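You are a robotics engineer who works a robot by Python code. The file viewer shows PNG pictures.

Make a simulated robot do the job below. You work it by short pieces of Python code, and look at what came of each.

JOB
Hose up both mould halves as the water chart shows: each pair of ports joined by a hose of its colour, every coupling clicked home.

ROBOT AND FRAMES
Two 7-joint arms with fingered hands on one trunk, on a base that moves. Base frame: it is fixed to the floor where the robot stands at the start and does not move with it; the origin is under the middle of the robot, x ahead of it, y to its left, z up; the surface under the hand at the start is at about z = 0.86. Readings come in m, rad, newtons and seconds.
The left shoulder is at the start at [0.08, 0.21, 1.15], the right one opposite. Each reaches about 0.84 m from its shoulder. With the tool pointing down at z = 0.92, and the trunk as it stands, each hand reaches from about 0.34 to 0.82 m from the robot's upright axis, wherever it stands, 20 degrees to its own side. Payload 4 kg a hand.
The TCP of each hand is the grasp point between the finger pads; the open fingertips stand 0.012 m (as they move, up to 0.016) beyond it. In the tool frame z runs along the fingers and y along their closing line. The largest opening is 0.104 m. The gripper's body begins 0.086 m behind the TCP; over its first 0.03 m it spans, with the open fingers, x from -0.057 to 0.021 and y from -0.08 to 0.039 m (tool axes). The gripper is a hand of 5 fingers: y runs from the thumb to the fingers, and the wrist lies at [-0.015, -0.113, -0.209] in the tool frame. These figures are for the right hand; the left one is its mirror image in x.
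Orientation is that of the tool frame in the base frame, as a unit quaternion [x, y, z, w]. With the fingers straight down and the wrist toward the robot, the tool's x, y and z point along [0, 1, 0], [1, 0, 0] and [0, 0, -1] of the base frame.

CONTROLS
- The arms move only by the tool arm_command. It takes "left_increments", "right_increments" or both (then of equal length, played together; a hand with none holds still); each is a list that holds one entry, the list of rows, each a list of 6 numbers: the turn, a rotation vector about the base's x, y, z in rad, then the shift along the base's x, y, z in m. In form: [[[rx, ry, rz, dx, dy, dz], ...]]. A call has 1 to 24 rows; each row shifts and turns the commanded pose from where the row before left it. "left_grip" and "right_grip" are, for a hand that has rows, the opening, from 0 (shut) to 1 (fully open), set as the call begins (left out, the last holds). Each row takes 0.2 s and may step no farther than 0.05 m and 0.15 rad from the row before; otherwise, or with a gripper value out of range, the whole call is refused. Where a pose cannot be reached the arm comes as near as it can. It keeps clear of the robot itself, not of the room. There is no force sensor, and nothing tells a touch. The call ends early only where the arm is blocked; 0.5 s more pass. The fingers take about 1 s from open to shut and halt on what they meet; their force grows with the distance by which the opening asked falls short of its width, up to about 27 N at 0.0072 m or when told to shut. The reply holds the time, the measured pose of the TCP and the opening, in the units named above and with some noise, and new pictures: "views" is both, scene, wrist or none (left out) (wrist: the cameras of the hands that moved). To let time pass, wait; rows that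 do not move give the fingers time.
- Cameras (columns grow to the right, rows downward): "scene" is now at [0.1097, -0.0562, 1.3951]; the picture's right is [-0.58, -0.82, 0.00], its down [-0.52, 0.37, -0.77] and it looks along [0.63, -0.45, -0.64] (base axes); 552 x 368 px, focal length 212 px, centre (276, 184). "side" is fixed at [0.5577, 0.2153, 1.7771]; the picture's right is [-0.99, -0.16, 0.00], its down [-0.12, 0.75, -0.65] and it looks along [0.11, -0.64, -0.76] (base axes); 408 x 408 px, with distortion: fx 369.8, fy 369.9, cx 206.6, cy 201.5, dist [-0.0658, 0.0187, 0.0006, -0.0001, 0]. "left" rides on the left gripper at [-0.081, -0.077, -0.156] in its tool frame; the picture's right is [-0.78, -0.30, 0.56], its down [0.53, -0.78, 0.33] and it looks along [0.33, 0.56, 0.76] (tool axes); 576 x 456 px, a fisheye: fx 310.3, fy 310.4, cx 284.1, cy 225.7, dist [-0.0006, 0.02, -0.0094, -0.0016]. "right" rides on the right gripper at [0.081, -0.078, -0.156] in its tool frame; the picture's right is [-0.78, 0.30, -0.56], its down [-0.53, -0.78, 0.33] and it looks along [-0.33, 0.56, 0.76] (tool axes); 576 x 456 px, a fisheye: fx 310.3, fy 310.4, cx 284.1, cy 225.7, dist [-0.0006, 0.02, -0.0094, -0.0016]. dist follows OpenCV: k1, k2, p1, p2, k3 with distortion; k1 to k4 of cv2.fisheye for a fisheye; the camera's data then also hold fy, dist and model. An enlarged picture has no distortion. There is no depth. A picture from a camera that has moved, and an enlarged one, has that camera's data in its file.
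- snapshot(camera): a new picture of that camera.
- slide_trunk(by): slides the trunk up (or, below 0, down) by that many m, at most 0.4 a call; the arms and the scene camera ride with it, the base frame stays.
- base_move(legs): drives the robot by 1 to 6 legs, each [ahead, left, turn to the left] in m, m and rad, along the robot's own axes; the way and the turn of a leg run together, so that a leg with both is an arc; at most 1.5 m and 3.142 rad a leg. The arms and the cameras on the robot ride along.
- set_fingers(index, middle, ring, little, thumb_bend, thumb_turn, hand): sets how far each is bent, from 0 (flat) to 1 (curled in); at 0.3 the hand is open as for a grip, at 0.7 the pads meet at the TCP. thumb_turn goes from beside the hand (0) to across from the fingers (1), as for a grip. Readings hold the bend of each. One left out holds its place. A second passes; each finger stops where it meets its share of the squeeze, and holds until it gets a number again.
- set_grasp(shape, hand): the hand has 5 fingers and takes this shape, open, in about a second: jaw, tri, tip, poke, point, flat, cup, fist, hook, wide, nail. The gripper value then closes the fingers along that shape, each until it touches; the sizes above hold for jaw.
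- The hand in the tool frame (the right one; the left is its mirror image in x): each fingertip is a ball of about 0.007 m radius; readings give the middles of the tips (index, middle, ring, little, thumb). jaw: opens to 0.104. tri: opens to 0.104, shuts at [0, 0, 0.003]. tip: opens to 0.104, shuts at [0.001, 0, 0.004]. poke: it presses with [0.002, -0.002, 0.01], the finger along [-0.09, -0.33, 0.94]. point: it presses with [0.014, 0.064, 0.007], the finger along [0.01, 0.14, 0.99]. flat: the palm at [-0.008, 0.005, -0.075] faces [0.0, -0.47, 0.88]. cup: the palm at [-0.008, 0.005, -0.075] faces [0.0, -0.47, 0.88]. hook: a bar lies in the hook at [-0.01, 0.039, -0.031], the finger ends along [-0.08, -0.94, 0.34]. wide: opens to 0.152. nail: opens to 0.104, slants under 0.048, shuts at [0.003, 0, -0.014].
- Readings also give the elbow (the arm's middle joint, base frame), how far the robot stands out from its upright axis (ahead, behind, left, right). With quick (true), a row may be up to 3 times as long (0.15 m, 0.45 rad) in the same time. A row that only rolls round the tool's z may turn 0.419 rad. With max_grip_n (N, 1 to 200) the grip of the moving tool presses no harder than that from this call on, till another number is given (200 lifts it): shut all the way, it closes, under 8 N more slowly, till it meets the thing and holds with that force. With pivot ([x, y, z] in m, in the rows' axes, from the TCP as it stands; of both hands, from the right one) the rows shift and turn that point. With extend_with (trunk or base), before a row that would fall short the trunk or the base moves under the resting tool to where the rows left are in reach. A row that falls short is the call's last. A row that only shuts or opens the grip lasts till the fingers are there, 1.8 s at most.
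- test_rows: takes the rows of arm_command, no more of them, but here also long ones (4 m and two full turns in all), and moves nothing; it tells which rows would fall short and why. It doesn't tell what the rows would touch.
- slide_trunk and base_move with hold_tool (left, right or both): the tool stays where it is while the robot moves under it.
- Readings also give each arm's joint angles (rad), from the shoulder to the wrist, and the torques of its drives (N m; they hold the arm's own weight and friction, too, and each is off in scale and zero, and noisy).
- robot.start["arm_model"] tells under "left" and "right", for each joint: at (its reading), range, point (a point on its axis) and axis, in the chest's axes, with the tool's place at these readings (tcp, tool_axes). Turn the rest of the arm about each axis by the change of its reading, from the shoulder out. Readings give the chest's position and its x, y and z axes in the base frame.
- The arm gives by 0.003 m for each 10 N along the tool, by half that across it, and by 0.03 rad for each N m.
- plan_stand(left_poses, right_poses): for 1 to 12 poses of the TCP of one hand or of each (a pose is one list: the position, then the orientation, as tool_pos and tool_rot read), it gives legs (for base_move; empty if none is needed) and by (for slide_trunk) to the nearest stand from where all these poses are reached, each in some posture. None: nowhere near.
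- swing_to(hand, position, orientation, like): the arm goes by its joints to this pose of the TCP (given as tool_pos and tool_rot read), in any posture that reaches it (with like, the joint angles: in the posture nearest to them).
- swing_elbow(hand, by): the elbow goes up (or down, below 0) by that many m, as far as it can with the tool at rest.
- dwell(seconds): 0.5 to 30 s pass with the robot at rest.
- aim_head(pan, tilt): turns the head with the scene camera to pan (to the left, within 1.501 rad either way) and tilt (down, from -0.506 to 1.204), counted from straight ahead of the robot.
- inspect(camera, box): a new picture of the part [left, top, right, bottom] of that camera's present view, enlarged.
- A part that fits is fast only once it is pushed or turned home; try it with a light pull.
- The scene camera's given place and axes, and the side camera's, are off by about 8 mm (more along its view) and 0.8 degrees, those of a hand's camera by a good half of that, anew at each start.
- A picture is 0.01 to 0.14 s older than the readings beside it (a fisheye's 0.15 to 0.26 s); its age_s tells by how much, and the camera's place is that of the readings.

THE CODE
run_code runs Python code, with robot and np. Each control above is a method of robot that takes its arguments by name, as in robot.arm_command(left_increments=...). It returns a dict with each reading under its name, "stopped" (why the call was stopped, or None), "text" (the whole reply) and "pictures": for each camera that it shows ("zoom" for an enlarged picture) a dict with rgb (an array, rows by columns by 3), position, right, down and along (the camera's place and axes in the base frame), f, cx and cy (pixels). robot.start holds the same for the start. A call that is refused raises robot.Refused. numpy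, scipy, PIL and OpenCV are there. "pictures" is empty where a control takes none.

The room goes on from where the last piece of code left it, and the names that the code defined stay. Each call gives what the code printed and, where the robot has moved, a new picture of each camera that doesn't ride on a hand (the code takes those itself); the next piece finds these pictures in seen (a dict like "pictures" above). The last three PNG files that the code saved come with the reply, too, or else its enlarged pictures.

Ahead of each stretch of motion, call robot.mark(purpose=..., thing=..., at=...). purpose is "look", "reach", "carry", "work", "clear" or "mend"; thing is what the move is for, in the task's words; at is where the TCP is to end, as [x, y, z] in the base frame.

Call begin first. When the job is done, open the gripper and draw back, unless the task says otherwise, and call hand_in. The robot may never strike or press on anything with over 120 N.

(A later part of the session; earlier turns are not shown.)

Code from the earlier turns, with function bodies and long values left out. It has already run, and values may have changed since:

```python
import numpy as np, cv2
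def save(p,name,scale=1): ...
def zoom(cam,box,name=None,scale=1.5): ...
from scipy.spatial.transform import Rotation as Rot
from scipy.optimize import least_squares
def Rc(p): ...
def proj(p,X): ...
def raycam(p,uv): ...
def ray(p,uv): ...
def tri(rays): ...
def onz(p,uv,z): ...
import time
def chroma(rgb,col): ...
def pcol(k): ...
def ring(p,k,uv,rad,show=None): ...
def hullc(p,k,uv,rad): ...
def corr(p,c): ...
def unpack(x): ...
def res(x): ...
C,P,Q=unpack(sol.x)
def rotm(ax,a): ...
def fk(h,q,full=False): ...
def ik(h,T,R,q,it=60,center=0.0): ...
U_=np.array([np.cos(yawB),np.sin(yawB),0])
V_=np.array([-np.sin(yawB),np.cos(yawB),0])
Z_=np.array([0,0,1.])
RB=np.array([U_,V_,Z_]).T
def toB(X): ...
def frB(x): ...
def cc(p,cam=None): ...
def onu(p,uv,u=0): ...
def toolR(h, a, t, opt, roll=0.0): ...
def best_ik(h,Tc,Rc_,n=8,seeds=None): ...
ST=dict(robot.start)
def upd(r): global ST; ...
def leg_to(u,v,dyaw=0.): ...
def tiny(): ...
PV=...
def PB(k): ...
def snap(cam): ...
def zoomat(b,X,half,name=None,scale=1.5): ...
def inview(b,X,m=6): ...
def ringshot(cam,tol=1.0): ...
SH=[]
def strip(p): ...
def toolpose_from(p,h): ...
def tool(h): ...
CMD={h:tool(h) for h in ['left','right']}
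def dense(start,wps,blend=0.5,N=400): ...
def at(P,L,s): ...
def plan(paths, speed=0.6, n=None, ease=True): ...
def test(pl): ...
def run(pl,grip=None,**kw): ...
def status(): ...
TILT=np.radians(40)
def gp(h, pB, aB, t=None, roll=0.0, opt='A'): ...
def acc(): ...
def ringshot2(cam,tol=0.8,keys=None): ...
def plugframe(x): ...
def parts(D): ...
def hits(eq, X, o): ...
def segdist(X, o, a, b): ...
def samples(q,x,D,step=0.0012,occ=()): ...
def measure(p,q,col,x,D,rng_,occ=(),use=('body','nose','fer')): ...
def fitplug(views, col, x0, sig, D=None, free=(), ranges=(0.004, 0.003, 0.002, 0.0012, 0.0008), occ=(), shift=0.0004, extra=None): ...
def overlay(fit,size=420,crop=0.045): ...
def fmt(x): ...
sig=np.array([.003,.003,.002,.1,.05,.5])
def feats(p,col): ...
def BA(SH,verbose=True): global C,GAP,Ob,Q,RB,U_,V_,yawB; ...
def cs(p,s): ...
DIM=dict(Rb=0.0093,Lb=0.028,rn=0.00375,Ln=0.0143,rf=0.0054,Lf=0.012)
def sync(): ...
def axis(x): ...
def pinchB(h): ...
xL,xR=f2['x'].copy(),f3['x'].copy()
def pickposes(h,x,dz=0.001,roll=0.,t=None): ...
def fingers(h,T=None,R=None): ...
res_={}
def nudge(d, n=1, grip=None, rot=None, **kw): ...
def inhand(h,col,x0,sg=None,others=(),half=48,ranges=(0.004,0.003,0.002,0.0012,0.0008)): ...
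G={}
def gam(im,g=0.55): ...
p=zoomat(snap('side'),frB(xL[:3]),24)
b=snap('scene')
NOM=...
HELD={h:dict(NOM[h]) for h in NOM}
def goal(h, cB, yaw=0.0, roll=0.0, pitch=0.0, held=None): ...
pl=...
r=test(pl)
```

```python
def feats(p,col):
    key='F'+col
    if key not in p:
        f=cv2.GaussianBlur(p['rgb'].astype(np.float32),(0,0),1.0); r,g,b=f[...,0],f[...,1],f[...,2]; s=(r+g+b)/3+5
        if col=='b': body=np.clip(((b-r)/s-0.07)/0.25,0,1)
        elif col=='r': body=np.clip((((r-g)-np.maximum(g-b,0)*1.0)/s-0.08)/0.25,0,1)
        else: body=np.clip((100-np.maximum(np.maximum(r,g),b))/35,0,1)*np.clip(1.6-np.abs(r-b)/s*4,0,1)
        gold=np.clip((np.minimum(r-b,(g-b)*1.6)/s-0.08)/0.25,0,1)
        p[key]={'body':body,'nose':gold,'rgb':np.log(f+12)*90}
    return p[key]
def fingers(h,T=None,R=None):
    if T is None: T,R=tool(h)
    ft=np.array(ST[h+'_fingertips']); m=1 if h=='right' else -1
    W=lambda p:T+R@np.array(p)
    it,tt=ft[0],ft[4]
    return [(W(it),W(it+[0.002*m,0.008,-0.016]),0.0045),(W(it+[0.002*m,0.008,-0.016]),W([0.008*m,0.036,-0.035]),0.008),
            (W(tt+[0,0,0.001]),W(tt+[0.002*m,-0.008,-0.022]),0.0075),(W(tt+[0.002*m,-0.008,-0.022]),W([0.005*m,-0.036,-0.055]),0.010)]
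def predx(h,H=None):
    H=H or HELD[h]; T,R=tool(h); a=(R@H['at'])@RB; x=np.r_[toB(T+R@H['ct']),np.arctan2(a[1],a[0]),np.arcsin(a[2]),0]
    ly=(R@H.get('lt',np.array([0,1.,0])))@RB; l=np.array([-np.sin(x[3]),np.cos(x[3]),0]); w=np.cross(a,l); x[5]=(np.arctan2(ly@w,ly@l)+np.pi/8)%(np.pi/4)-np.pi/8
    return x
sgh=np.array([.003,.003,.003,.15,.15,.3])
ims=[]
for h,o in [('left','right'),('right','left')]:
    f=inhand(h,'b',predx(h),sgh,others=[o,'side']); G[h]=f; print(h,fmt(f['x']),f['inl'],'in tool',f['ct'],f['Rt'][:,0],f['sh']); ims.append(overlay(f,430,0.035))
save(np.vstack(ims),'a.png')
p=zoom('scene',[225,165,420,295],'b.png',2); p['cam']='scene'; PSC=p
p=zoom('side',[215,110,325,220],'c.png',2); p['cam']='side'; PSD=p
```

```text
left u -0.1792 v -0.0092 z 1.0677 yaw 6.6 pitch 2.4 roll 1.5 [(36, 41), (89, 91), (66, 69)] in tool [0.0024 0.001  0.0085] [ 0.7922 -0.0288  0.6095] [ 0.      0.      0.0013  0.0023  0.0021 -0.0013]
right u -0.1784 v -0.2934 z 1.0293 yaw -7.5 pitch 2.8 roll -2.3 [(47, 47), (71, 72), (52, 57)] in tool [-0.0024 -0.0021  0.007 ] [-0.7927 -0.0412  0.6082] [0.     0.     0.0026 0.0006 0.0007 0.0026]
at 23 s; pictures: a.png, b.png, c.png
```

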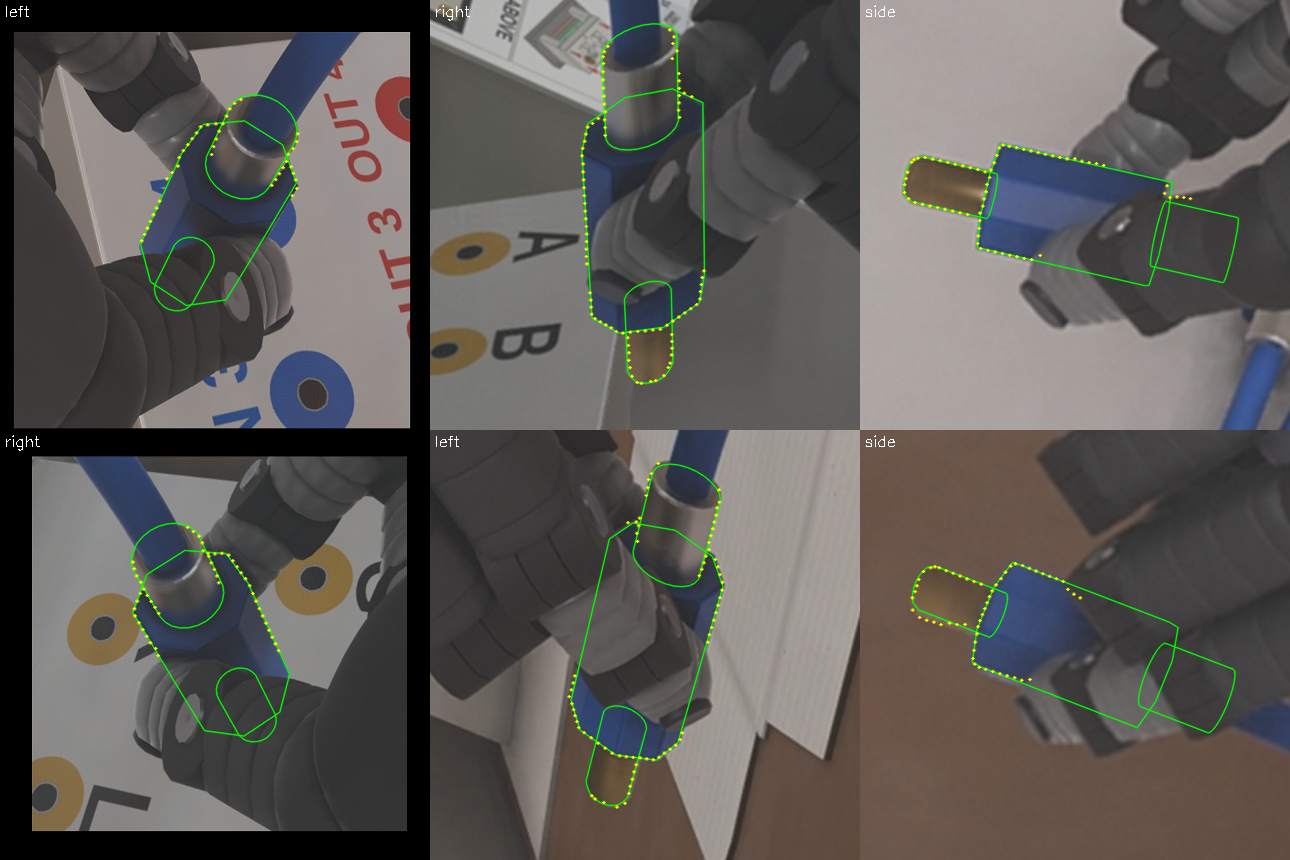

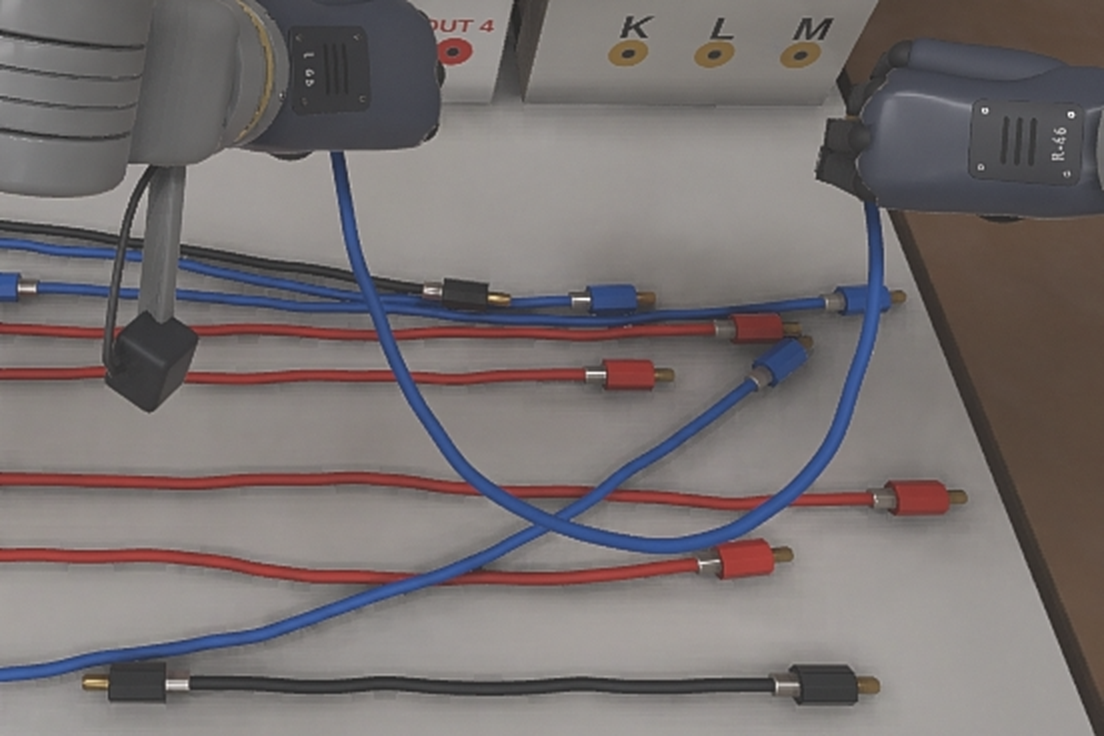

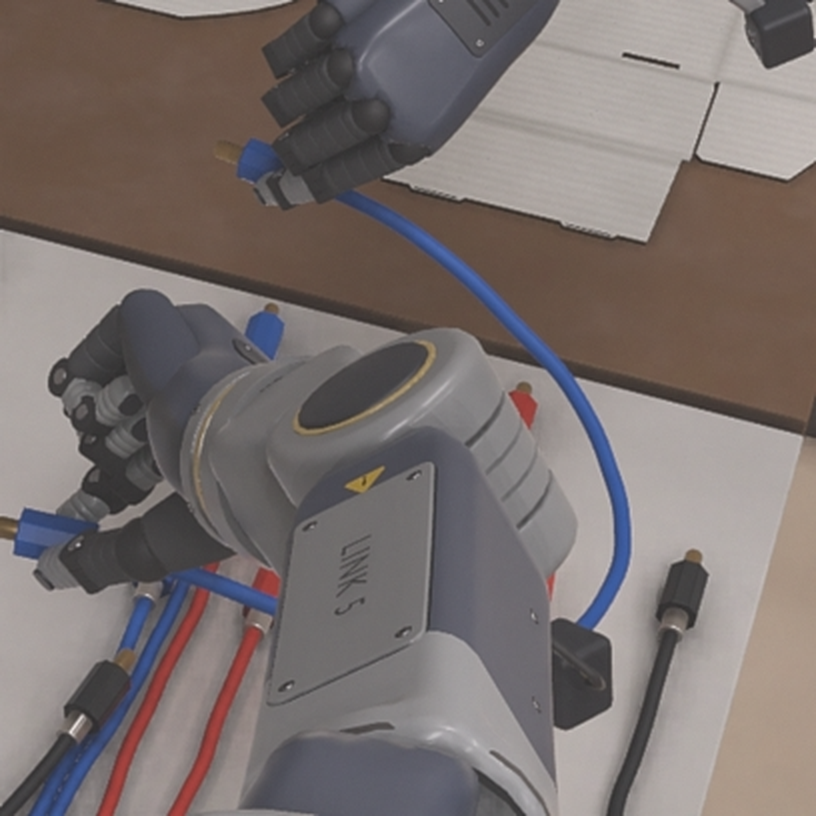

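```python
from scipy.interpolate import splprep,splev
sc_pts=np.array([(873,205),(876,270),(866,340),(845,410),(800,480),(740,525),(670,546),(600,540),(530,512),(460,465),(405,380),(365,280),(340,170)])/2
sd_pts=np.array([(340,193),(400,225),(470,280),(540,350),(590,420),(620,500),(622,560),(590,620)])/2
tck,_=splprep(sc_pts.T,s=0); dn=np.array(splev(np.linspace(0,1,600),tck)).T
for uv in sd_pts:
    r1=ray(cc(PSD),uv); best=min((tri([r1,ray(cc(PSC),w)]) for w in dn[:420]),key=lambda a:a[1].sum()); print(toB(best[0]),best[1])
tiny()
```

```text
[-0.2106 -0.2874  1.027 ] [0.0001 0.0001]
[-0.2395 -0.2816  1.0226] [0.0001 0.0001]
[-0.2748 -0.2699  1.0127] [0.0001 0.0001]
[-0.3118 -0.2513  1.0006] [0.0001 0.0001]
[-0.3405 -0.2258  0.9927] [0.0001 0.0001]
[-0.3621 -0.1898  0.9877] [0.0001 0.0001]
[-0.3702 -0.1568  0.9879] [0. 0.]
[-0.3661 -0.1023  1.007 ] [0.0001 0.0001]
at 23 s; pictures: t.png
```

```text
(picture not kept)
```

```python
def sethold(h,f): HELD[h]=dict(ct=f['ct'].copy(),at=f['Rt'][:,0].copy(),lt=f['Rt'][:,1].copy())
for h in G: sethold(h,G[h])
TIP=DIM['Lb']/2+DIM['Ln']
def pre(k,gap): return PB(k)+[-TIP-gap,0,0]
sync()
pl=plan({'left':[goal('left',pre('I3',0.04)+[0,0,0.012]),goal('left',pre('I3',0.010))],'right':[goal('right',pre('L',0.04)+[0,0,0.015]),goal('right',pre('L',0.010))]},speed=0.45)
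run(pl); status(); acc()
ims=[]
for h,o in [('left','right'),('right','left')]:
    f=inhand(h,'b',predx(h),sgh,others=[o,'side']); G[h]=f; print(h,fmt(f['x']),f['inl'],'in tool',f['ct'],f['Rt'][:,0],f['sh']); ims.append(overlay(f,430,0.045))
save(np.vstack(ims),'a.png')
save(np.hstack([snap('left')['rgb'],snap('right')['rgb']]),'b.png',1.2)
```

```text
left tcp [-0.047  -0.0135  0.9891] err mm [-1.6  0.3 -1.2] rot err deg [-0.05 -0.12  0.28] w 0.0103 elbow [-0.32  0.25  1.38] q [ 0.07  1.84 -2.57  1.21  0.98  0.18  0.32]
right tcp [-0.0461 -0.2839  0.9195] err mm [-1.6  1.3  0.4] rot err deg [ 0.13 -0.    0.13] w 0.0083 elbow [-0.45 -0.42  1.15] q [ 0.9   1.13 -1.49  0.89  2.04 -0.94 -2.21]
left u -0.0414 v -0.0137 z 0.9842 yaw 0.6 pitch 0.8 roll 3.1 [(46, 50), (76, 79), (57, 57)] in tool [0.0015 0.     0.0074] [ 0.799  -0.0338  0.6003] [ 0.     -0.      0.0022  0.002  -0.0006 -0.0015]
right u -0.0388 v -0.2849 z 0.9150 yaw 0.4 pitch 0.1 roll -2.9 [(45, 45), (75, 75), (53, 53)] in tool [-0.0031 -0.0013  0.008 ] [-0.7937 -0.0369  0.6071] [ 0.      0.      0.0027 -0.0001  0.0004  0.0015]
at 26 s; pictures: scene, side, a.png, b.png
```

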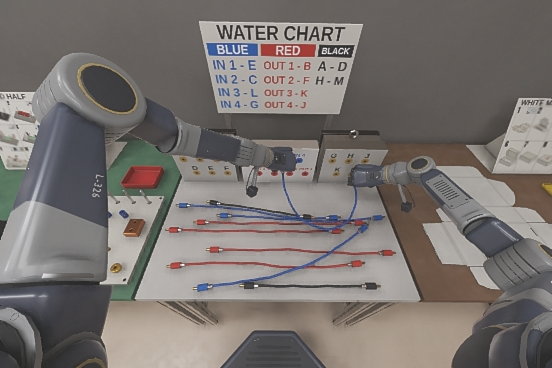

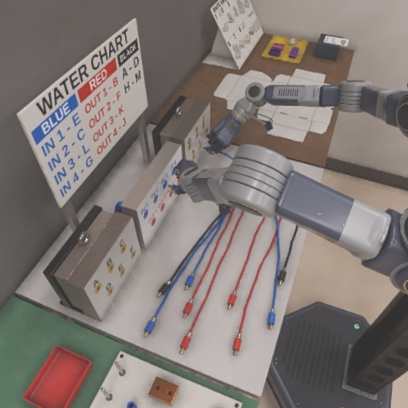

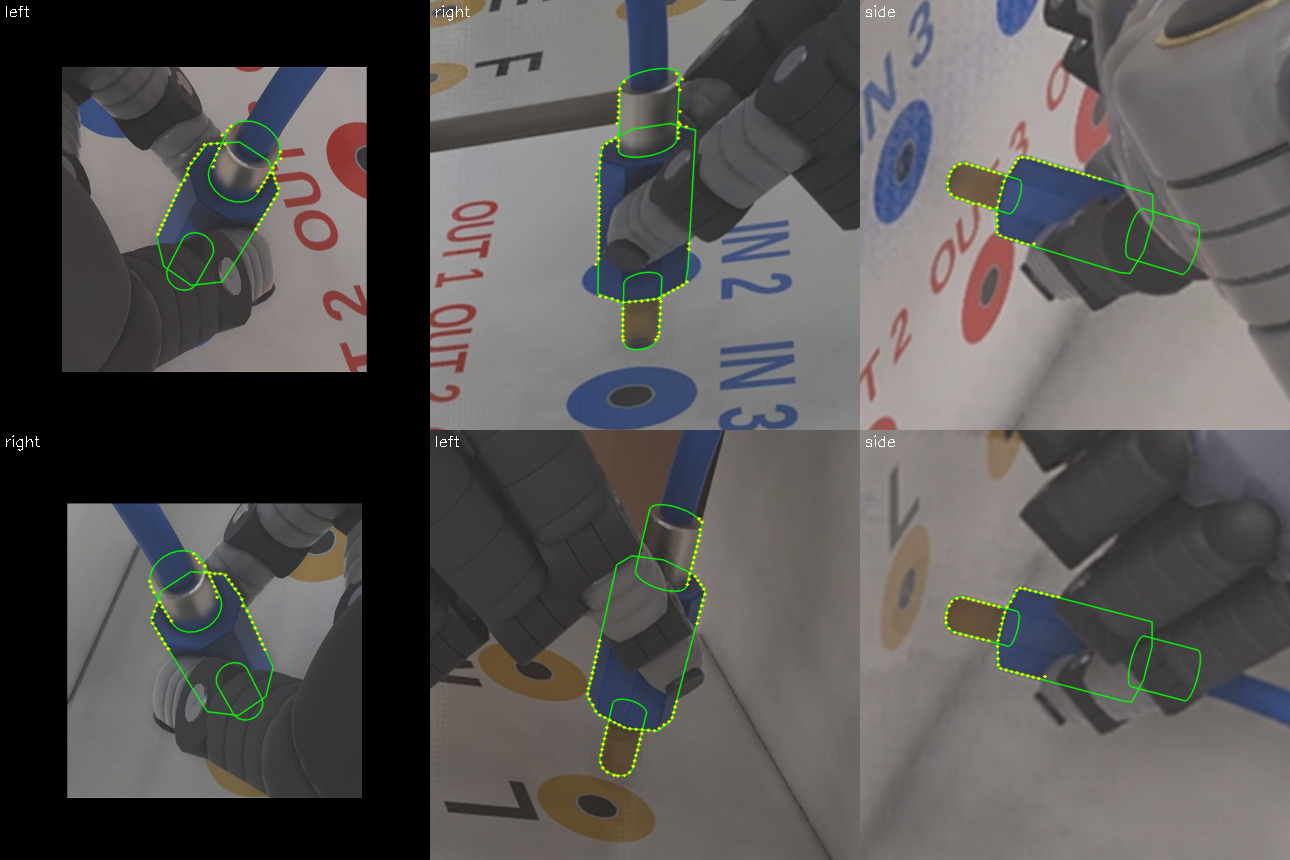

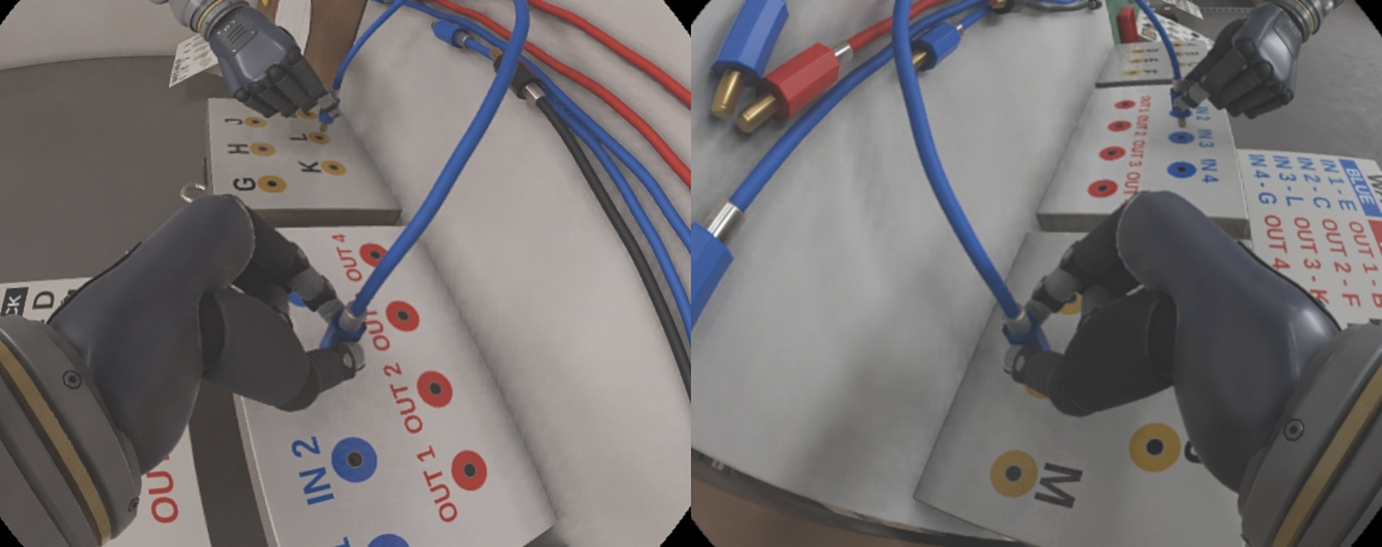

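```python
RR=0.0132
def ringedge(p,q,k,rng0=0.003):
    X=frB(PB(k)); an=np.arange(64)*2*np.pi/64; cir=lambda r:X+r*(np.cos(an)[:,None]*V_+np.sin(an)[:,None]*Z_)
    uv=proj(q,cir(RR)); c0=proj(q,X)[0]; tg=np.roll(uv,-1,0)-np.roll(uv,1,0); N=np.c_[tg[:,1],-tg[:,0]]; N/=np.linalg.norm(N,axis=1)[:,None]; N*=np.sign(((uv-c0)*N).sum(1))[:,None]
    ppm=q['f']/((X-q['position'])@q['along']); H,W=p['rgb'].shape[:2]
    key='ch'+pcol(k)
    if key not in p: p[key]=chroma(p['rgb'],pcol(k)); p['lin']=cv2.GaussianBlur(p['rgb'].astype(np.float32),(0,0),0.8)
    ch=p[key]; z=np.zeros(3); rad=((uv-c0)*N).sum(1); J=np.c_[N,rad]
    for rg in (rng0,0.0015,0.0007):
        n=max(3,int(rg*ppm)); w=max(2,int(0.0008*ppm)); t=np.arange(-n-w,n+w+1); base=uv+z[:2]+z[2]*(uv-c0)
        Gd=base[:,None]+t[None,:,None]*N[:,None]-0.5; mx,my=Gd[...,0].astype(np.float32),Gd[...,1].astype(np.float32)
        pr=cv2.remap(ch,mx,my,cv2.INTER_LINEAR,borderMode=cv2.BORDER_REPLICATE); cl=cv2.remap(p['lin'],mx,my,cv2.INTER_LINEAR,borderMode=cv2.BORDER_REPLICATE)
        idx=np.arange(w,len(t)-w); cs_=np.c_[np.zeros(64),np.cumsum(pr,1)]; inn=(cs_[:,idx]-cs_[:,idx-w])/w; out=(cs_[:,idx+w+1]-cs_[:,idx+1])/w
        st=(inn-out)*(out<0.6*inn); i=st.argmax(1); ok=(st.max(1)>0.17)&(base[:,0]>3)&(base[:,0]<W-3)&(base[:,1]>3)&(base[:,1]<H-3)
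        if ok.sum()<20: return None
        d=np.zeros(64)
        for m in np.where(ok)[0]:
            j=idx[i[m]]; a,b=cl[m,j-w],cl[m,j+w]; fr=((cl[m,j-w:j+w+1]-b)@(a-b))/max((a-b)@(a-b),1e-6); d[m]=t[j-w]-0.5+np.clip(fr,0,1).sum()
        d+=J@z; s0=np.hypot(0.4,0.0001*ppm); zz=z.copy()
        for sc_ in (rg*ppm/2,rg*ppm/4,2*s0,1.5*s0,1.5*s0):
            wt=ok/(1+((d-J@zz)/max(sc_,1.5*s0))**2)**2; A=(J.T*wt)@J/s0**2+np.diag([1e-3,1e-3,1/0.02**2]); zz=np.linalg.solve(A,(J.T*wt)@d/s0**2)
        z=zz
    inl=ok&(np.abs(d-J@z)<2*s0)
    if inl.sum()<30 or abs(z[2])>0.06 or np.linalg.eigvalsh(N[inl].T@N[inl])[0]<4: return None
    return c0+z[:2],inl.sum(),z[2],ppm
def shot(cam,near=None,maxn=9,e0=None):
    b=snap(cam); obs=[]; info=[]
    ks=[k for k in PV if inview(b,frB(PB(k)),10) and (frB(PB(k))-b['position'])@U_/np.linalg.norm(frB(PB(k))-b['position'])>0.25]
    if near is not None: ks=sorted(ks,key=lambda k:min(np.linalg.norm(PB(k)-PB(n)) for n in near))
    for k in ks:
        if len(obs)>=maxn: break
        X=frB(PB(k)); d=np.linalg.norm(X-b['position']); p=zoomat(b,X,max({'scene':46,'side':34}.get(cam,48),b['f']*0.03/d)); r=ringedge(p,cc(p),k)
        if r is None: continue
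        o=strip(p); o={a:c for a,c in o.items() if not a.startswith('ch') and a!='lin'}; g=min(1,1/(0.00018*r[3]))*min(1,r[1]/55)
        for key in ('f','cx','cy'): o[key]=o[key]*g
        obs.append((o,k,r[0]*g)); info.append((k,int(r[1]),round(r[2],3)))
    s={'cam':cam,'pose':strip(b),'obs':obs,'pl':[],'b':b,'info':info}; pnp(s); return s
def pnp(s):
    cam=s['cam']; sg=np.array([.001]*3+[.003]*3)
    if not s['obs']: s['e']=np.zeros(6); s['rms']=0; return
    X=np.array([frB(PB(k)) for _,k,_ in s['obs']]); K=np.array([[p['f'],p['cx'],p['cy']] for p,_,_ in s['obs']]); uv=np.array([u for _,_,u in s['obs']])
    def rs(e):
        q=corr(s['pose'],C[cam]+e); c=(X-q['position'])@Rc(q); return np.r_[((c[:,:2]/c[:,2:]*K[:,:1]+K[:,1:]-uv)/0.6).ravel(),e/sg]
    so=least_squares(rs,np.zeros(6),loss='soft_l1',x_scale=0.001); s['e']=so.x; s['rms']=float(np.sqrt(np.mean(rs(so.x)[:-6]**2)))
t0=time.time(); new=[shot(c,maxn=20) for c in ['left','right','side','scene']]; print(time.time()-t0)
for s in new: print(s['cam'],s['info'],s['e'],s['rms'])
SH+=new; BA(SH); tiny()
```

```text
101.46449422836304
left [('I2', 64, np.float64(0.034)), ('O1', 64, np.float64(0.033)), ('O2', 64, np.float64(0.032)), ('O3', 64, np.float64(0.029)), ('O4', 42, np.float64(0.024)), ('G', 64, np.float64(0.028)), ('H', 64, np.float64(0.026)), ('J', 64, np.float64(0.025)), ('K', 64, np.float64(0.027)), ('L', 64, np.float64(0.026)), ('M', 55, np.float64(0.023))] [-0.0017  0.001   0.0005  0.0025 -0.0002 -0.0004] 0.3195719651802713
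right [('A', 45, np.float64(0.019)), ('B', 37, np.float64(0.016)), ('C', 41, np.float64(0.023)), ('D', 64, np.float64(0.019)), ('E', 64, np.float64(0.024)), ('F', 64, np.float64(0.025)), ('I2', 38, np.float64(0.026)), ('I3', 64, np.float64(0.03)), ('I4', 64, np.float64(0.029)), ('O1', 64, np.float64(0.026)), ('O2', 64, np.float64(0.027)), ('O3', 64, np.float64(0.029)), ('O4', 64, np.float64(0.029)), ('J', 64, np.float64(0.027)), ('M', 64, np.float64(0.029))] [-0.0004 -0.0015 -0.0005 -0.0015 -0.0007  0.0005] 0.20734630225147246
side [('A', 64, np.float64(0.029)), ('B', 64, np.float64(0.025)), ('C', 64, np.float64(0.025)), ('D', 64, np.float64(0.027)), ('E', 64, np.float64(0.025)), ('F', 64, np.float64(0.023)), ('I1', 64, np.float64(0.024)), ('I2', 64, np.float64(0.02)), ('I3', 64, np.float64(0.022)), ('I4', 45, np.float64(0.013)), ('O1', 64, np.float64(0.025)), ('O2', 64, np.float64(0.023)), ('O3', 54, np.float64(0.019)), ('O4', 33, np.float64(-0.004)), ('G', 62, np.float64(0.02)), ('H', 64, np.float64(0.021)), ('J', 64, np.float64(0.014)), ('K', 64, np.float64(0.011)), ('M', 44, np.float64(0.015))] [-0.0007  0.0003  0.0006  0.0005  0.0005 -0.0002] 0.36172229753266927
scene [('A', 64, np.float64(0.023)), ('B', 43, np.float64(0.02)), ('D', 64, np.float64(0.022)), ('E', 64, np.float64(0.021)), ('F', 64, np.float64(0.022)), ('I4', 49, np.float64(0.021)), ('O1', 39, np.float64(0.013)), ('O2', 49, np.float64(0.022)), ('O3', 48, np.float64(0.02)), ('O4', 64, np.float64(0.021)), ('G', 64, np.float64(0.024)), ('H', 64, np.float64(0.026)), ('J', 64, np.float64(0.023)), ('K', 64, np.float64(0.024))] [ 0.0001  0.0001 -0.0006 -0.     -0.0001  0.0002] 0.10150018659453128
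scene 0.83 [-0.0005 -0.0003  0.0003 -0.0001  0.0006  0.0001]
side 0.9 [ 0.0001 -0.0001 -0.0001 -0.0001 -0.      0.0001]
left 0.5 [ 0.0004  0.0001  0.0001 -0.0017  0.0001 -0.0004]
right 0.63 [-0.0004  0.0003  0.0001 -0.0003 -0.0011 -0.0007]
scene 0.47 [ 0.0003  0.0002 -0.      0.     -0.0004 -0.0003]
left 0.94 [-0.0002 -0.0004 -0.      0.0004 -0.0003 -0.0006]
right 0.76 [ 0.0001 -0.0001  0.0001  0.0009  0.0013  0.0001]
left 0.6 [ 0.0005 -0.0001  0.     -0.0001  0.0003  0.0005]
right 0.33 [ 0.0003  0.0002 -0.0004 -0.0003  0.0001  0.0002]
left 0.38 [-0.0009  0.0005 -0.0001  0.0005 -0.0003  0.0003]
right 0.22 [-0.0001 -0.0006  0.0001 -0.0002 -0.0001  0.0005]
side 0.3 [-0.0001  0.      0.0001  0.0001  0.     -0.    ]
scene 0.16 [ 0.      0.     -0.0003 -0.     -0.0001  0.0001]
scene [-0.0085 -0.0031 -0.0073 -0.0108  0.0088 -0.0128]
side [ 0.0074 -0.0074  0.0053  0.0019  0.0007  0.0014]
left [ 0.0035  0.0018 -0.0021 -0.005  -0.0037 -0.0068]
right [-0.0023  0.0031  0.005  -0.0041  0.0021  0.0043]
Ob [ 0.7968 -0.4976 -0.0009] yaw -12.549523257923424 gap 4.093402691895853e-05 plug z 0.8713147055670127 sd [0.0005 0.0004 0.0007 0.001  0.0001 0.0007]
at 26 s; pictures: t.png
```

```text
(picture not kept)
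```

```python
RR=0.0135
def align(targets,col,camlist=('left','right','side'),shots=None,show=True,x0s=None,maxn=6):
    shots=shots or {c:shot(c,near=list(targets.values()),maxn=maxn) for c in camlist}
    out={}; ims=[]
    for h,k in targets.items():
        x0=x0s[h] if x0s else predx(h); vs=[]; shf=[]
        for c in [h]+[c for c in shots if c!=h]:
            s=shots[c]
            if not inview(s['b'],frB(x0[:3]),10): continue
            p=zoomat(s['b'],frB(x0[:3]+axis(x0)*(0 if c==h else 0.008)),{'side':34,'scene':46}.get(c,48)); vs.append((p,cs(p,s))); shf.append(0.00025 if len(s['obs'])>=3 else 0.001)
        T,R=toolpose_from(shots[h]['b'],h)
        f=fitplug(vs,col,x0,sgh,occ=fingers(h,T,R),shift=shf); x=f['x']
        # pose in the hand, by way of the hand's own camera
        c_,Rp=plugframe(x); q1=vs[0][1]; q0=cc(vs[0][0]); M=Rc(q0)@Rc(q1).T; c0=q0['position']+M@(c_-q1['position'])
        f['ct']=R.T@(c0-T); f['Rt']=R.T@M@Rp; f['T'],f['R']=T,R
        f['tip']=x[:3]+axis(x)*TIP-PB(k); f['front']=x[:3]+axis(x)*DIM['Lb']/2-PB(k); out[h]=f
        print(h,k,'tip mm',(f['tip']*1000).round(1),'front',(f['front']*1000).round(1),'yaw %.1f pitch %.1f'%tuple(np.degrees(x[3:5])),f['inl'],'sh',(f['sh']*1000).round(1),'in tool',(f['ct']*1000).round(1),f['Rt'][:,0].round(3))
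        ims.append(overlay(f,300,0.04))
    if show:
        w=max(i.shape[1] for i in ims); save(np.vstack([np.pad(i,((0,0),(0,w-i.shape[1]),(0,0))) for i in ims]),'a.png')
    return out,shots
for s in new: pnp(s)
A_,sh_=align({'left':'I3','right':'L'},'b',shots={s['cam']:s for s in new[:3]})
```

```text
left I3 tip mm [-12.1   1.4   1.3] front [-26.4   1.2   1.1] yaw 0.8 pitch 1.0 [(46, 49), (75, 77), (60, 61)] sh [ 0.1  0.1  0.   0.1  0.1 -0.1] in tool [ 2.2 -0.3  7.3] [ 0.801 -0.04   0.597]
right L tip mm [-11.2   3.   -0.7] front [-25.5   2.9  -0.6] yaw 0.4 pitch -0.1 [(45, 47), (77, 77), (53, 53)] sh [-0.1 -0.1  0.   0.1 -0.1 -0.1] in tool [-2.9 -0.4  8.6] [-0.792 -0.035  0.61 ]
at 26 s; pictures: a.png
```

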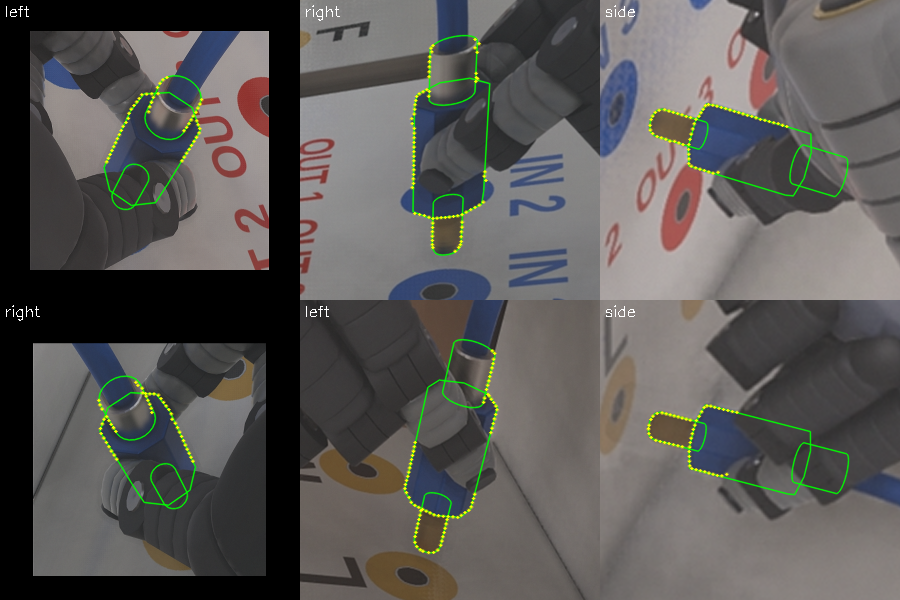

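```python
def corrected(h,f,k,gap):
    x=f['x']; a=RB@axis(x); w=np.cross(a,U_); dR=rotm(w,np.arctan2(np.linalg.norm(w),a@U_)) if np.linalg.norm(w)>1e-9 else np.eye(3)
    c=frB(x[:3]); c2=frB(pre(k,gap)); T,R=CMD[h]; T0=f['T']
    return T+(c2+dR@(T0-c)-T0),dR@R
robot.mark(purpose='work',thing='blue couplings into IN 3 and L',at=frB([-0.022,-0.287,0.92]).tolist())
TG={'left':'I3','right':'L'}
run(plan({h:[corrected(h,A_[h],k,0.002)] for h,k in TG.items()},n=2,ease=False))
for h in TG: sethold(h,A_[h])
A_,sh_=align(TG,'b',maxn=5); print(ST['left_joint torques'],ST['right_joint torques'])
```

```text
left I3 tip mm [-2.3 -0.3  0.4] front [-16.6  -0.2   0.4] yaw -0.1 pitch 0.0 [(45, 49), (66, 67), (44, 46)] sh [-0.1 -0.  -0.1  0.  -0.1  0. ] in tool [ 2.3 -0.3  7.7] [ 0.802 -0.042  0.596]
right L tip mm [-1.8  0.1  0.1] front [-16.1   0.1   0.1] yaw 0.1 pitch 0.0 [(45, 46), (72, 72), (52, 52)] sh [-0.1 -0.1 -0.1  0.  -0.2  0.1] in tool [-2.7 -0.5  8.3] [-0.793 -0.033  0.608]
[-1.18, 16.16, 1.35, -4.4, 0.39, 0.12, -0.02] [0.29, 13.32, 4.31, 3.44, 0.78, 0.33, 0.11]
at 27 s; pictures: scene, side, a.png
```

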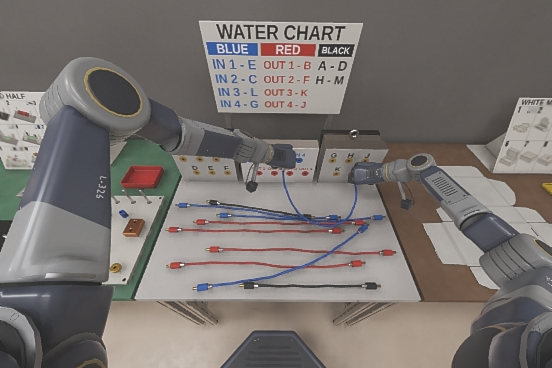

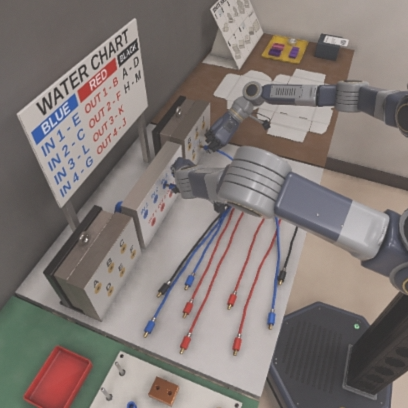

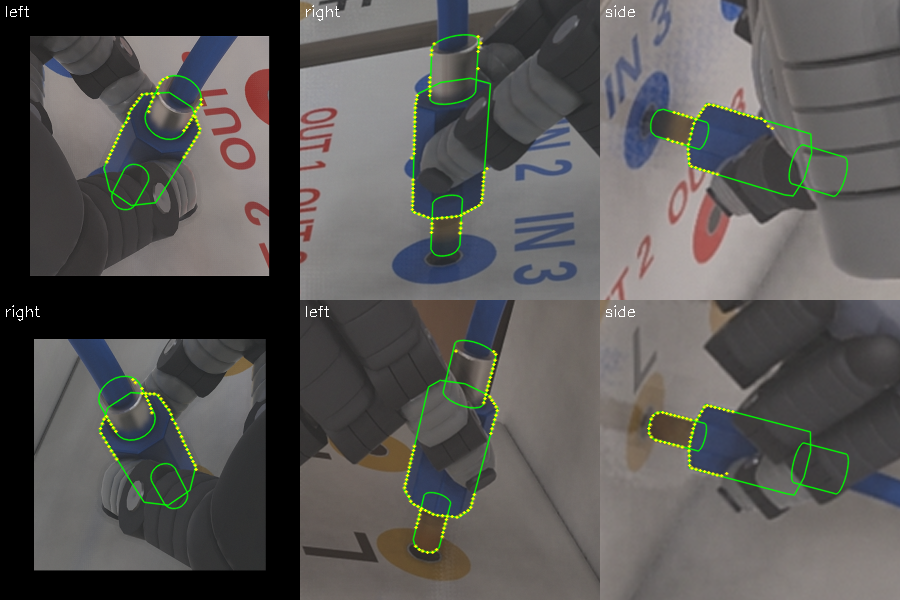

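```python
def force(h,tq0):
    # rough tool force from the change in drive torques
    q=np.array(ST[h+'_joint angles']); t,r,ps,ws=fk(h,q,True); J=np.cross(ws,t-ps); d=np.array(ST[h+'_joint torques'])-tq0
    Fc=np.linalg.lstsq(J,d,rcond=None)[0]; return (np.array(ST['chest axes']).T@Fc)@RB
TQ0={h:np.array(ST[h+'_joint torques']) for h in TG}; T0={h:tool(h) for h in TG}
for h in TG: sethold(h,A_[h])
nudge({h:np.array([-A_[h]['front'][0]+0.003,-A_[h]['tip'][1],-A_[h]['tip'][2]]) for h in TG},n=5)
for h in TG: print(h,'moved',((tool(h)[0]-T0[h][0])@RB*1000).round(1),'force',force(h,TQ0[h]).round(1),ST[h+'_grip_width'])
A_,sh_=align(TG,'b',maxn=5)
ims=[]
for h,o in [('left','right'),('right','left')]:
    ims.append(np.hstack([cv2.resize(gam(f_[0]['rgb'],0.7),(480,480)) for f_ in A_[h]['views'][1:]]))
save(np.vstack(ims),'b.png')
```

```text
left moved [13.2 -1.7  0.4] force [8.3 0.3 1.2] 0.0108
right moved [13.4  0.7  1. ] force [13.8  0.4 -0.7] 0.0088
left I3 tip mm [8.6 0.3 0.2] front [-5.6 -0.5 -0.1] yaw 3.2 pitch 1.1 [(41, 44), (63, 64), (23, 25)] sh [0.1 0.  0.1 0.2 0.  0.1] in tool [ 1.  -0.4  7. ] [ 0.814 -0.105  0.572]
right L tip mm [9.9 0.1 0.2] front [-4.4  0.5  0. ] yaw -1.3 pitch 0.8 [(44, 46), (49, 49), (26, 26)] sh [-0.  -0.2 -0.  -0.  -0.1 -0. ] in tool [-1.1 -0.7  7.8] [-0.804 -0.061  0.591]
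at 29 s; pictures: scene, side, a.png, b.png
```

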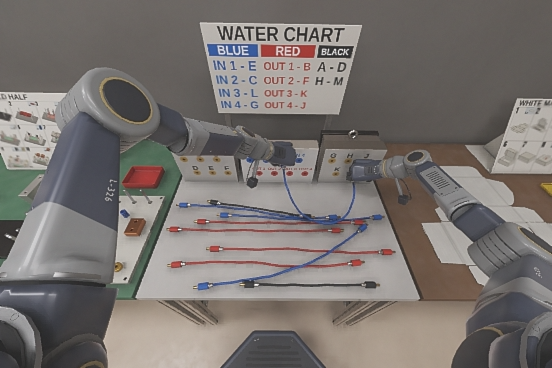

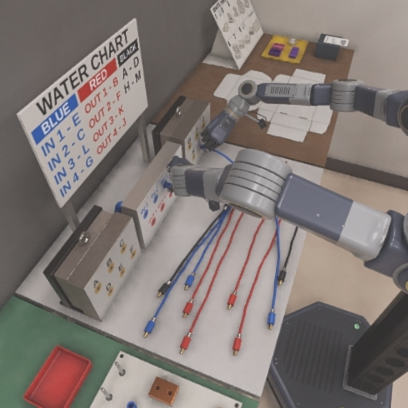

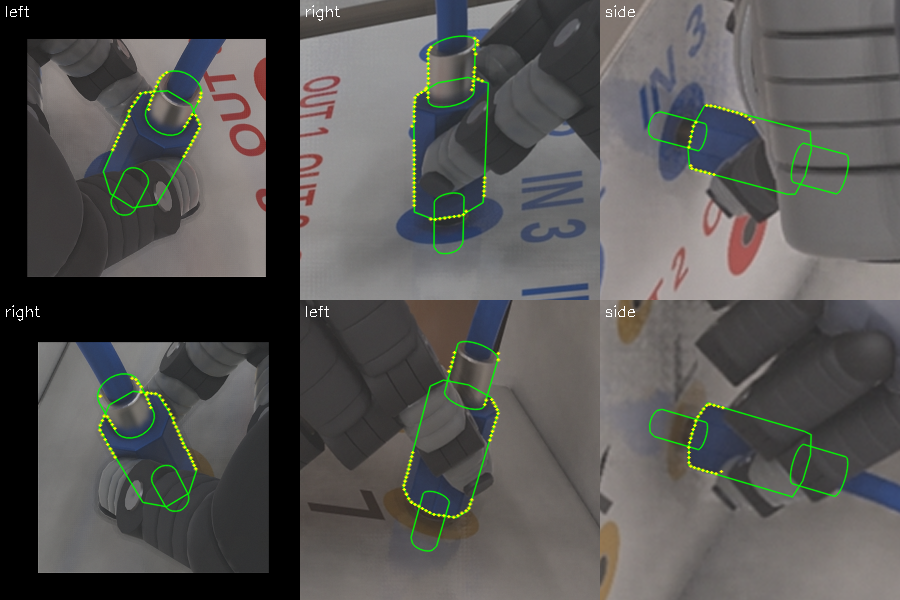

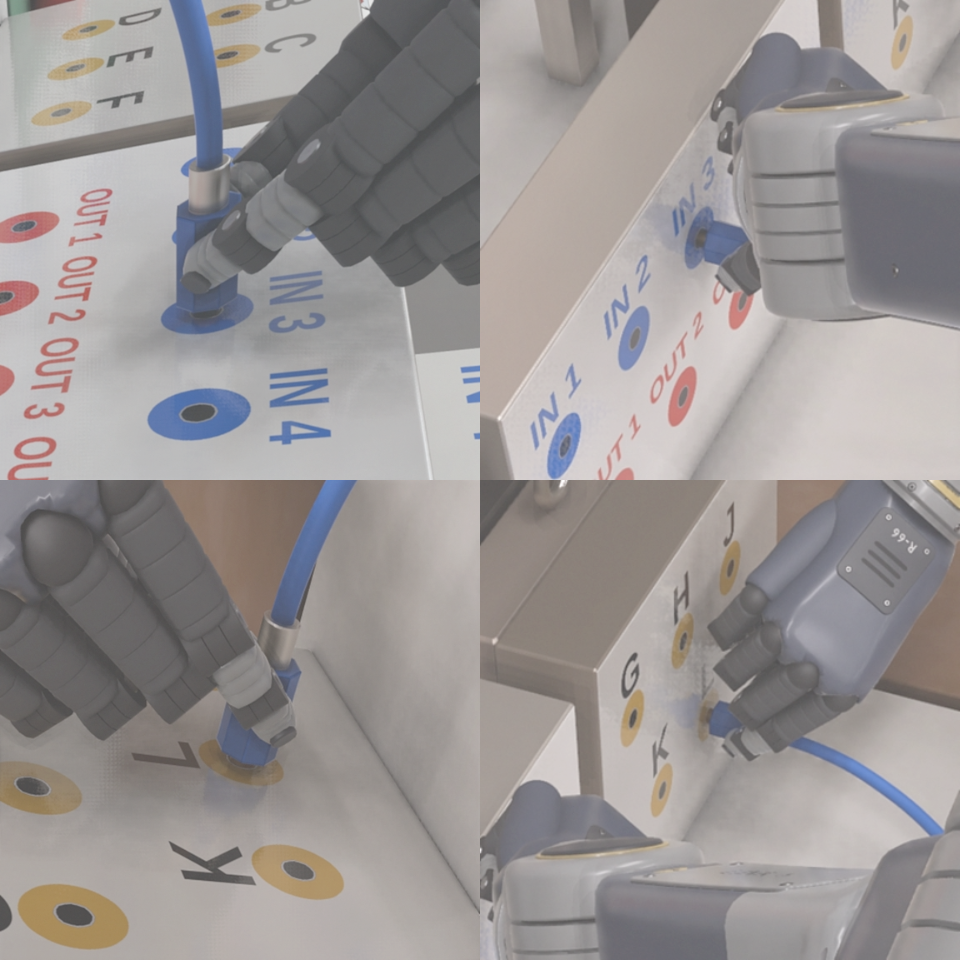

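```python
for h in TG: sethold(h,A_[h])
nudge({'left':[0.007,0.0028,0.0005],'right':[0.006,-0.0012,0.0]},n=3)
for h in TG: print(h,'moved',((tool(h)[0]-T0[h][0])@RB*1000).round(1),'force',force(h,TQ0[h]).round(1),ST[h+'_grip_width'])
A_,sh_=align(TG,'b',maxn=5)
def closeups(A_):
    ims=[]
    for h in A_:
        row=[]
        for p,q in A_[h]['views']:
            c=frB(A_[h]['x'][:3]); ppm=q['f']/((c-q['position'])@q['along']); c0=proj(q,c)[0]; size=380; k=size/(0.1*ppm)
            row.append(gam(cv2.warpAffine(p['rgb'],np.array([[k,0,size/2-k*c0[0]],[0,k,size/2-k*c0[1]]]),(size,size),flags=cv2.INTER_CUBIC),0.7))
        ims.append(np.hstack(row))
    w=max(i.shape[1] for i in ims); save(np.vstack([np.pad(i,((0,0),(0,w-i.shape[1]),(0,0))) for i in ims]),'a.png')
closeups(A_)
```

```text
left moved [19.3 -2.1  0.9] force [9.5 2.9 2.4] 0.0109
right moved [17.8 -0.4  1. ] force [16.7 -2.2 -1.3] 0.0088
left I3 tip mm [16.   0.4 -0. ] front [ 1.7 -0.2 -0.2] yaw 2.2 pitch 0.6 [(34, 38), (43, 51), (23, 26)] sh [ 0.5 -0.6  0.5  0.2 -0.5  0.1] in tool [ 2.4 -0.   8.3] [ 0.812 -0.091  0.577]
right L tip mm [14.5  0.2  0.3] front [0.2 0.1 0. ] yaw 0.4 pitch 1.1 [(44, 48), (46, 46), (27, 27)] sh [-0.  -0.2  0.1 -0.2 -0.4 -0.1] in tool [-1.3 -0.3  7.8] [-0.81  -0.034  0.586]
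at 30 s; pictures: scene, side, a.png
```

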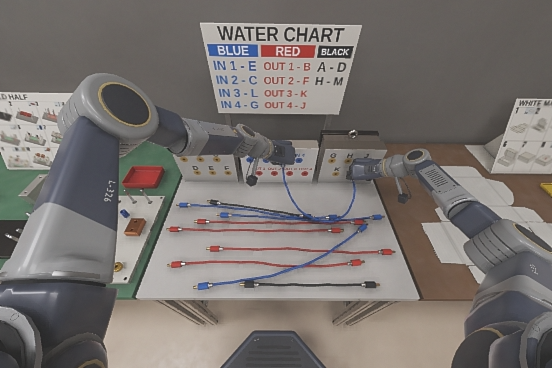

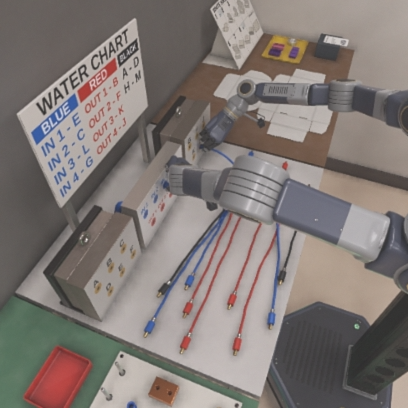

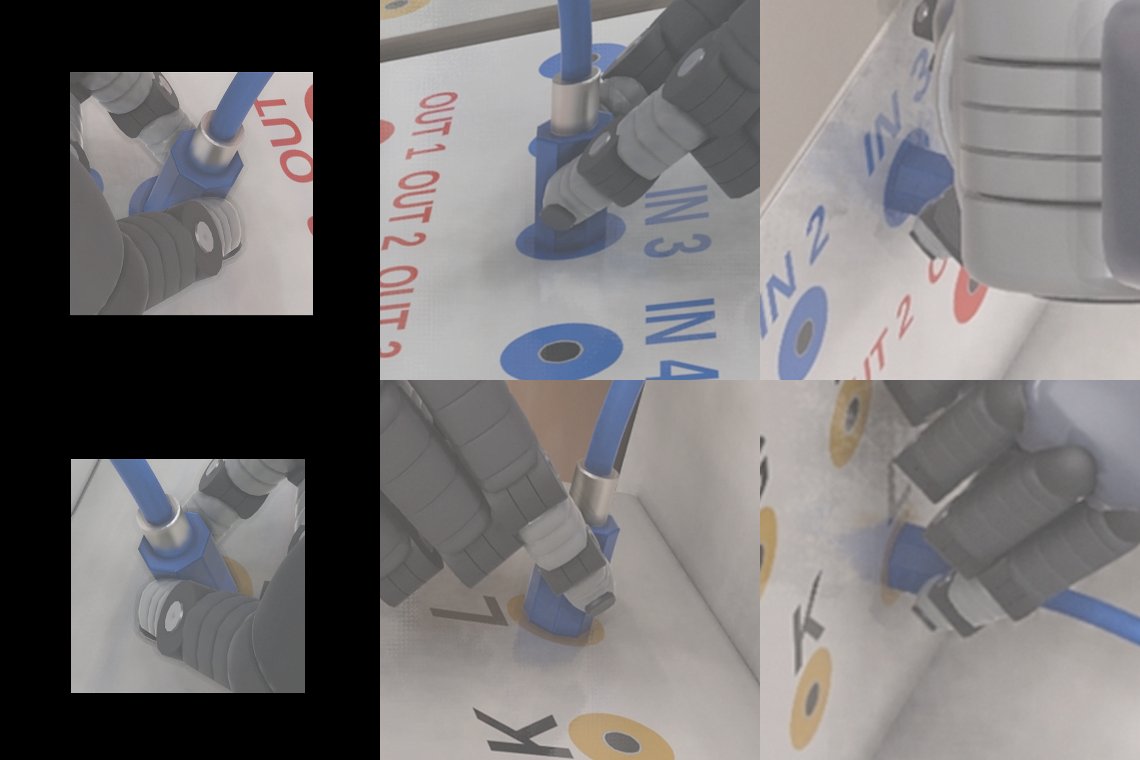

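```python
nudge({'left':[-0.0135,-0.0028,-0.0005],'right':[-0.0128,0.0012,0.0]},n=3)
for h in TG: print(h,'moved',((tool(h)[0]-T0[h][0])@RB*1000).round(1),'force',force(h,TQ0[h]).round(1),ST[h+'_grip_width'])
def flushx(k,h):
    x=predx(h); x[:3]=PB(k)-[DIM['Lb']/2,0,0]; x[3:5]=0; return x
A_,sh_=align(TG,'b',maxn=5,x0s={h:flushx(k,h) for h,k in TG.items()}); closeups(A_)
```

```text
left moved [17.6  0.1  0.1] force [-5.9  3.2  4.8] 0.0102
right moved [15.4 -0.8 -0.6] force [-4.5  1.4  0.2] 0.0082
left I3 tip mm [16.2 -0.6 -0.5] front [ 1.9 -0.6 -0.5] yaw -0.1 pitch 0.2 [(33, 38), (47, 53), (28, 29)] sh [ 0.5 -0.5  0.5  0.3 -0.4  0.2] in tool [4.3 0.4 8.9] [ 0.804 -0.041  0.593]
right L tip mm [14.3  0.5  0.3] front [0.1 0.2 0. ] yaw 1.1 pitch 1.3 [(47, 48), (48, 49), (30, 30)] sh [-0.1 -0.2 -0.  -0.1 -0.3 -0. ] in tool [-3.5 -0.3  8.2] [-0.806 -0.011  0.592]
at 32 s; pictures: scene, side, a.png
```

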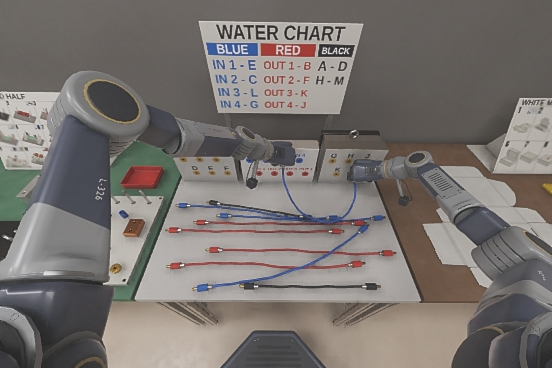

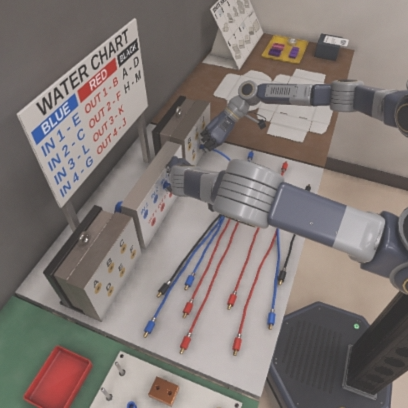

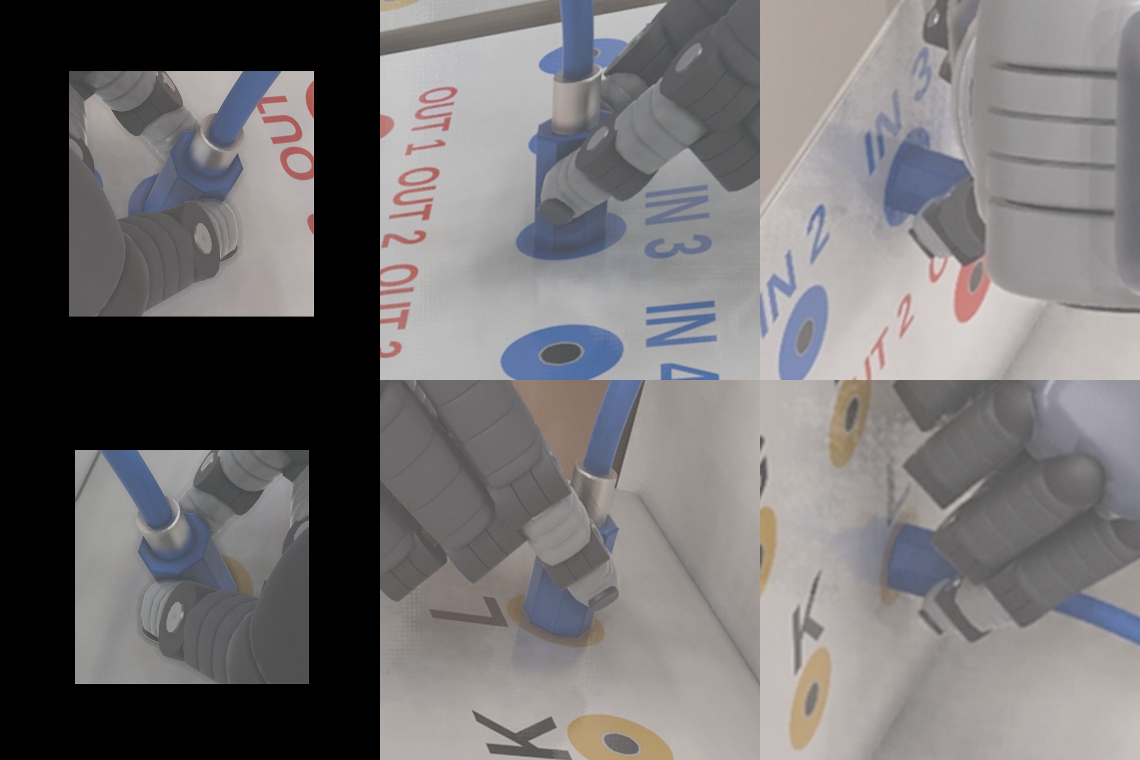

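```python
ims=[]
for h,k in TG.items():
    f=dict(A_[h]); x=f['x'].copy(); x[0]=-DIM['Lb']/2; x[1]=PV[k]; x[2]=PB(k)[2]; f['x']=x; f['sh']=f['sh']*0; f['Ms']=[[] for _ in f['Ms']]
    ims.append(gam(overlay(f,480,0.033),0.65))
save(np.vstack(ims),'a.png')
```

```text
at 32 s; pictures: a.png
```

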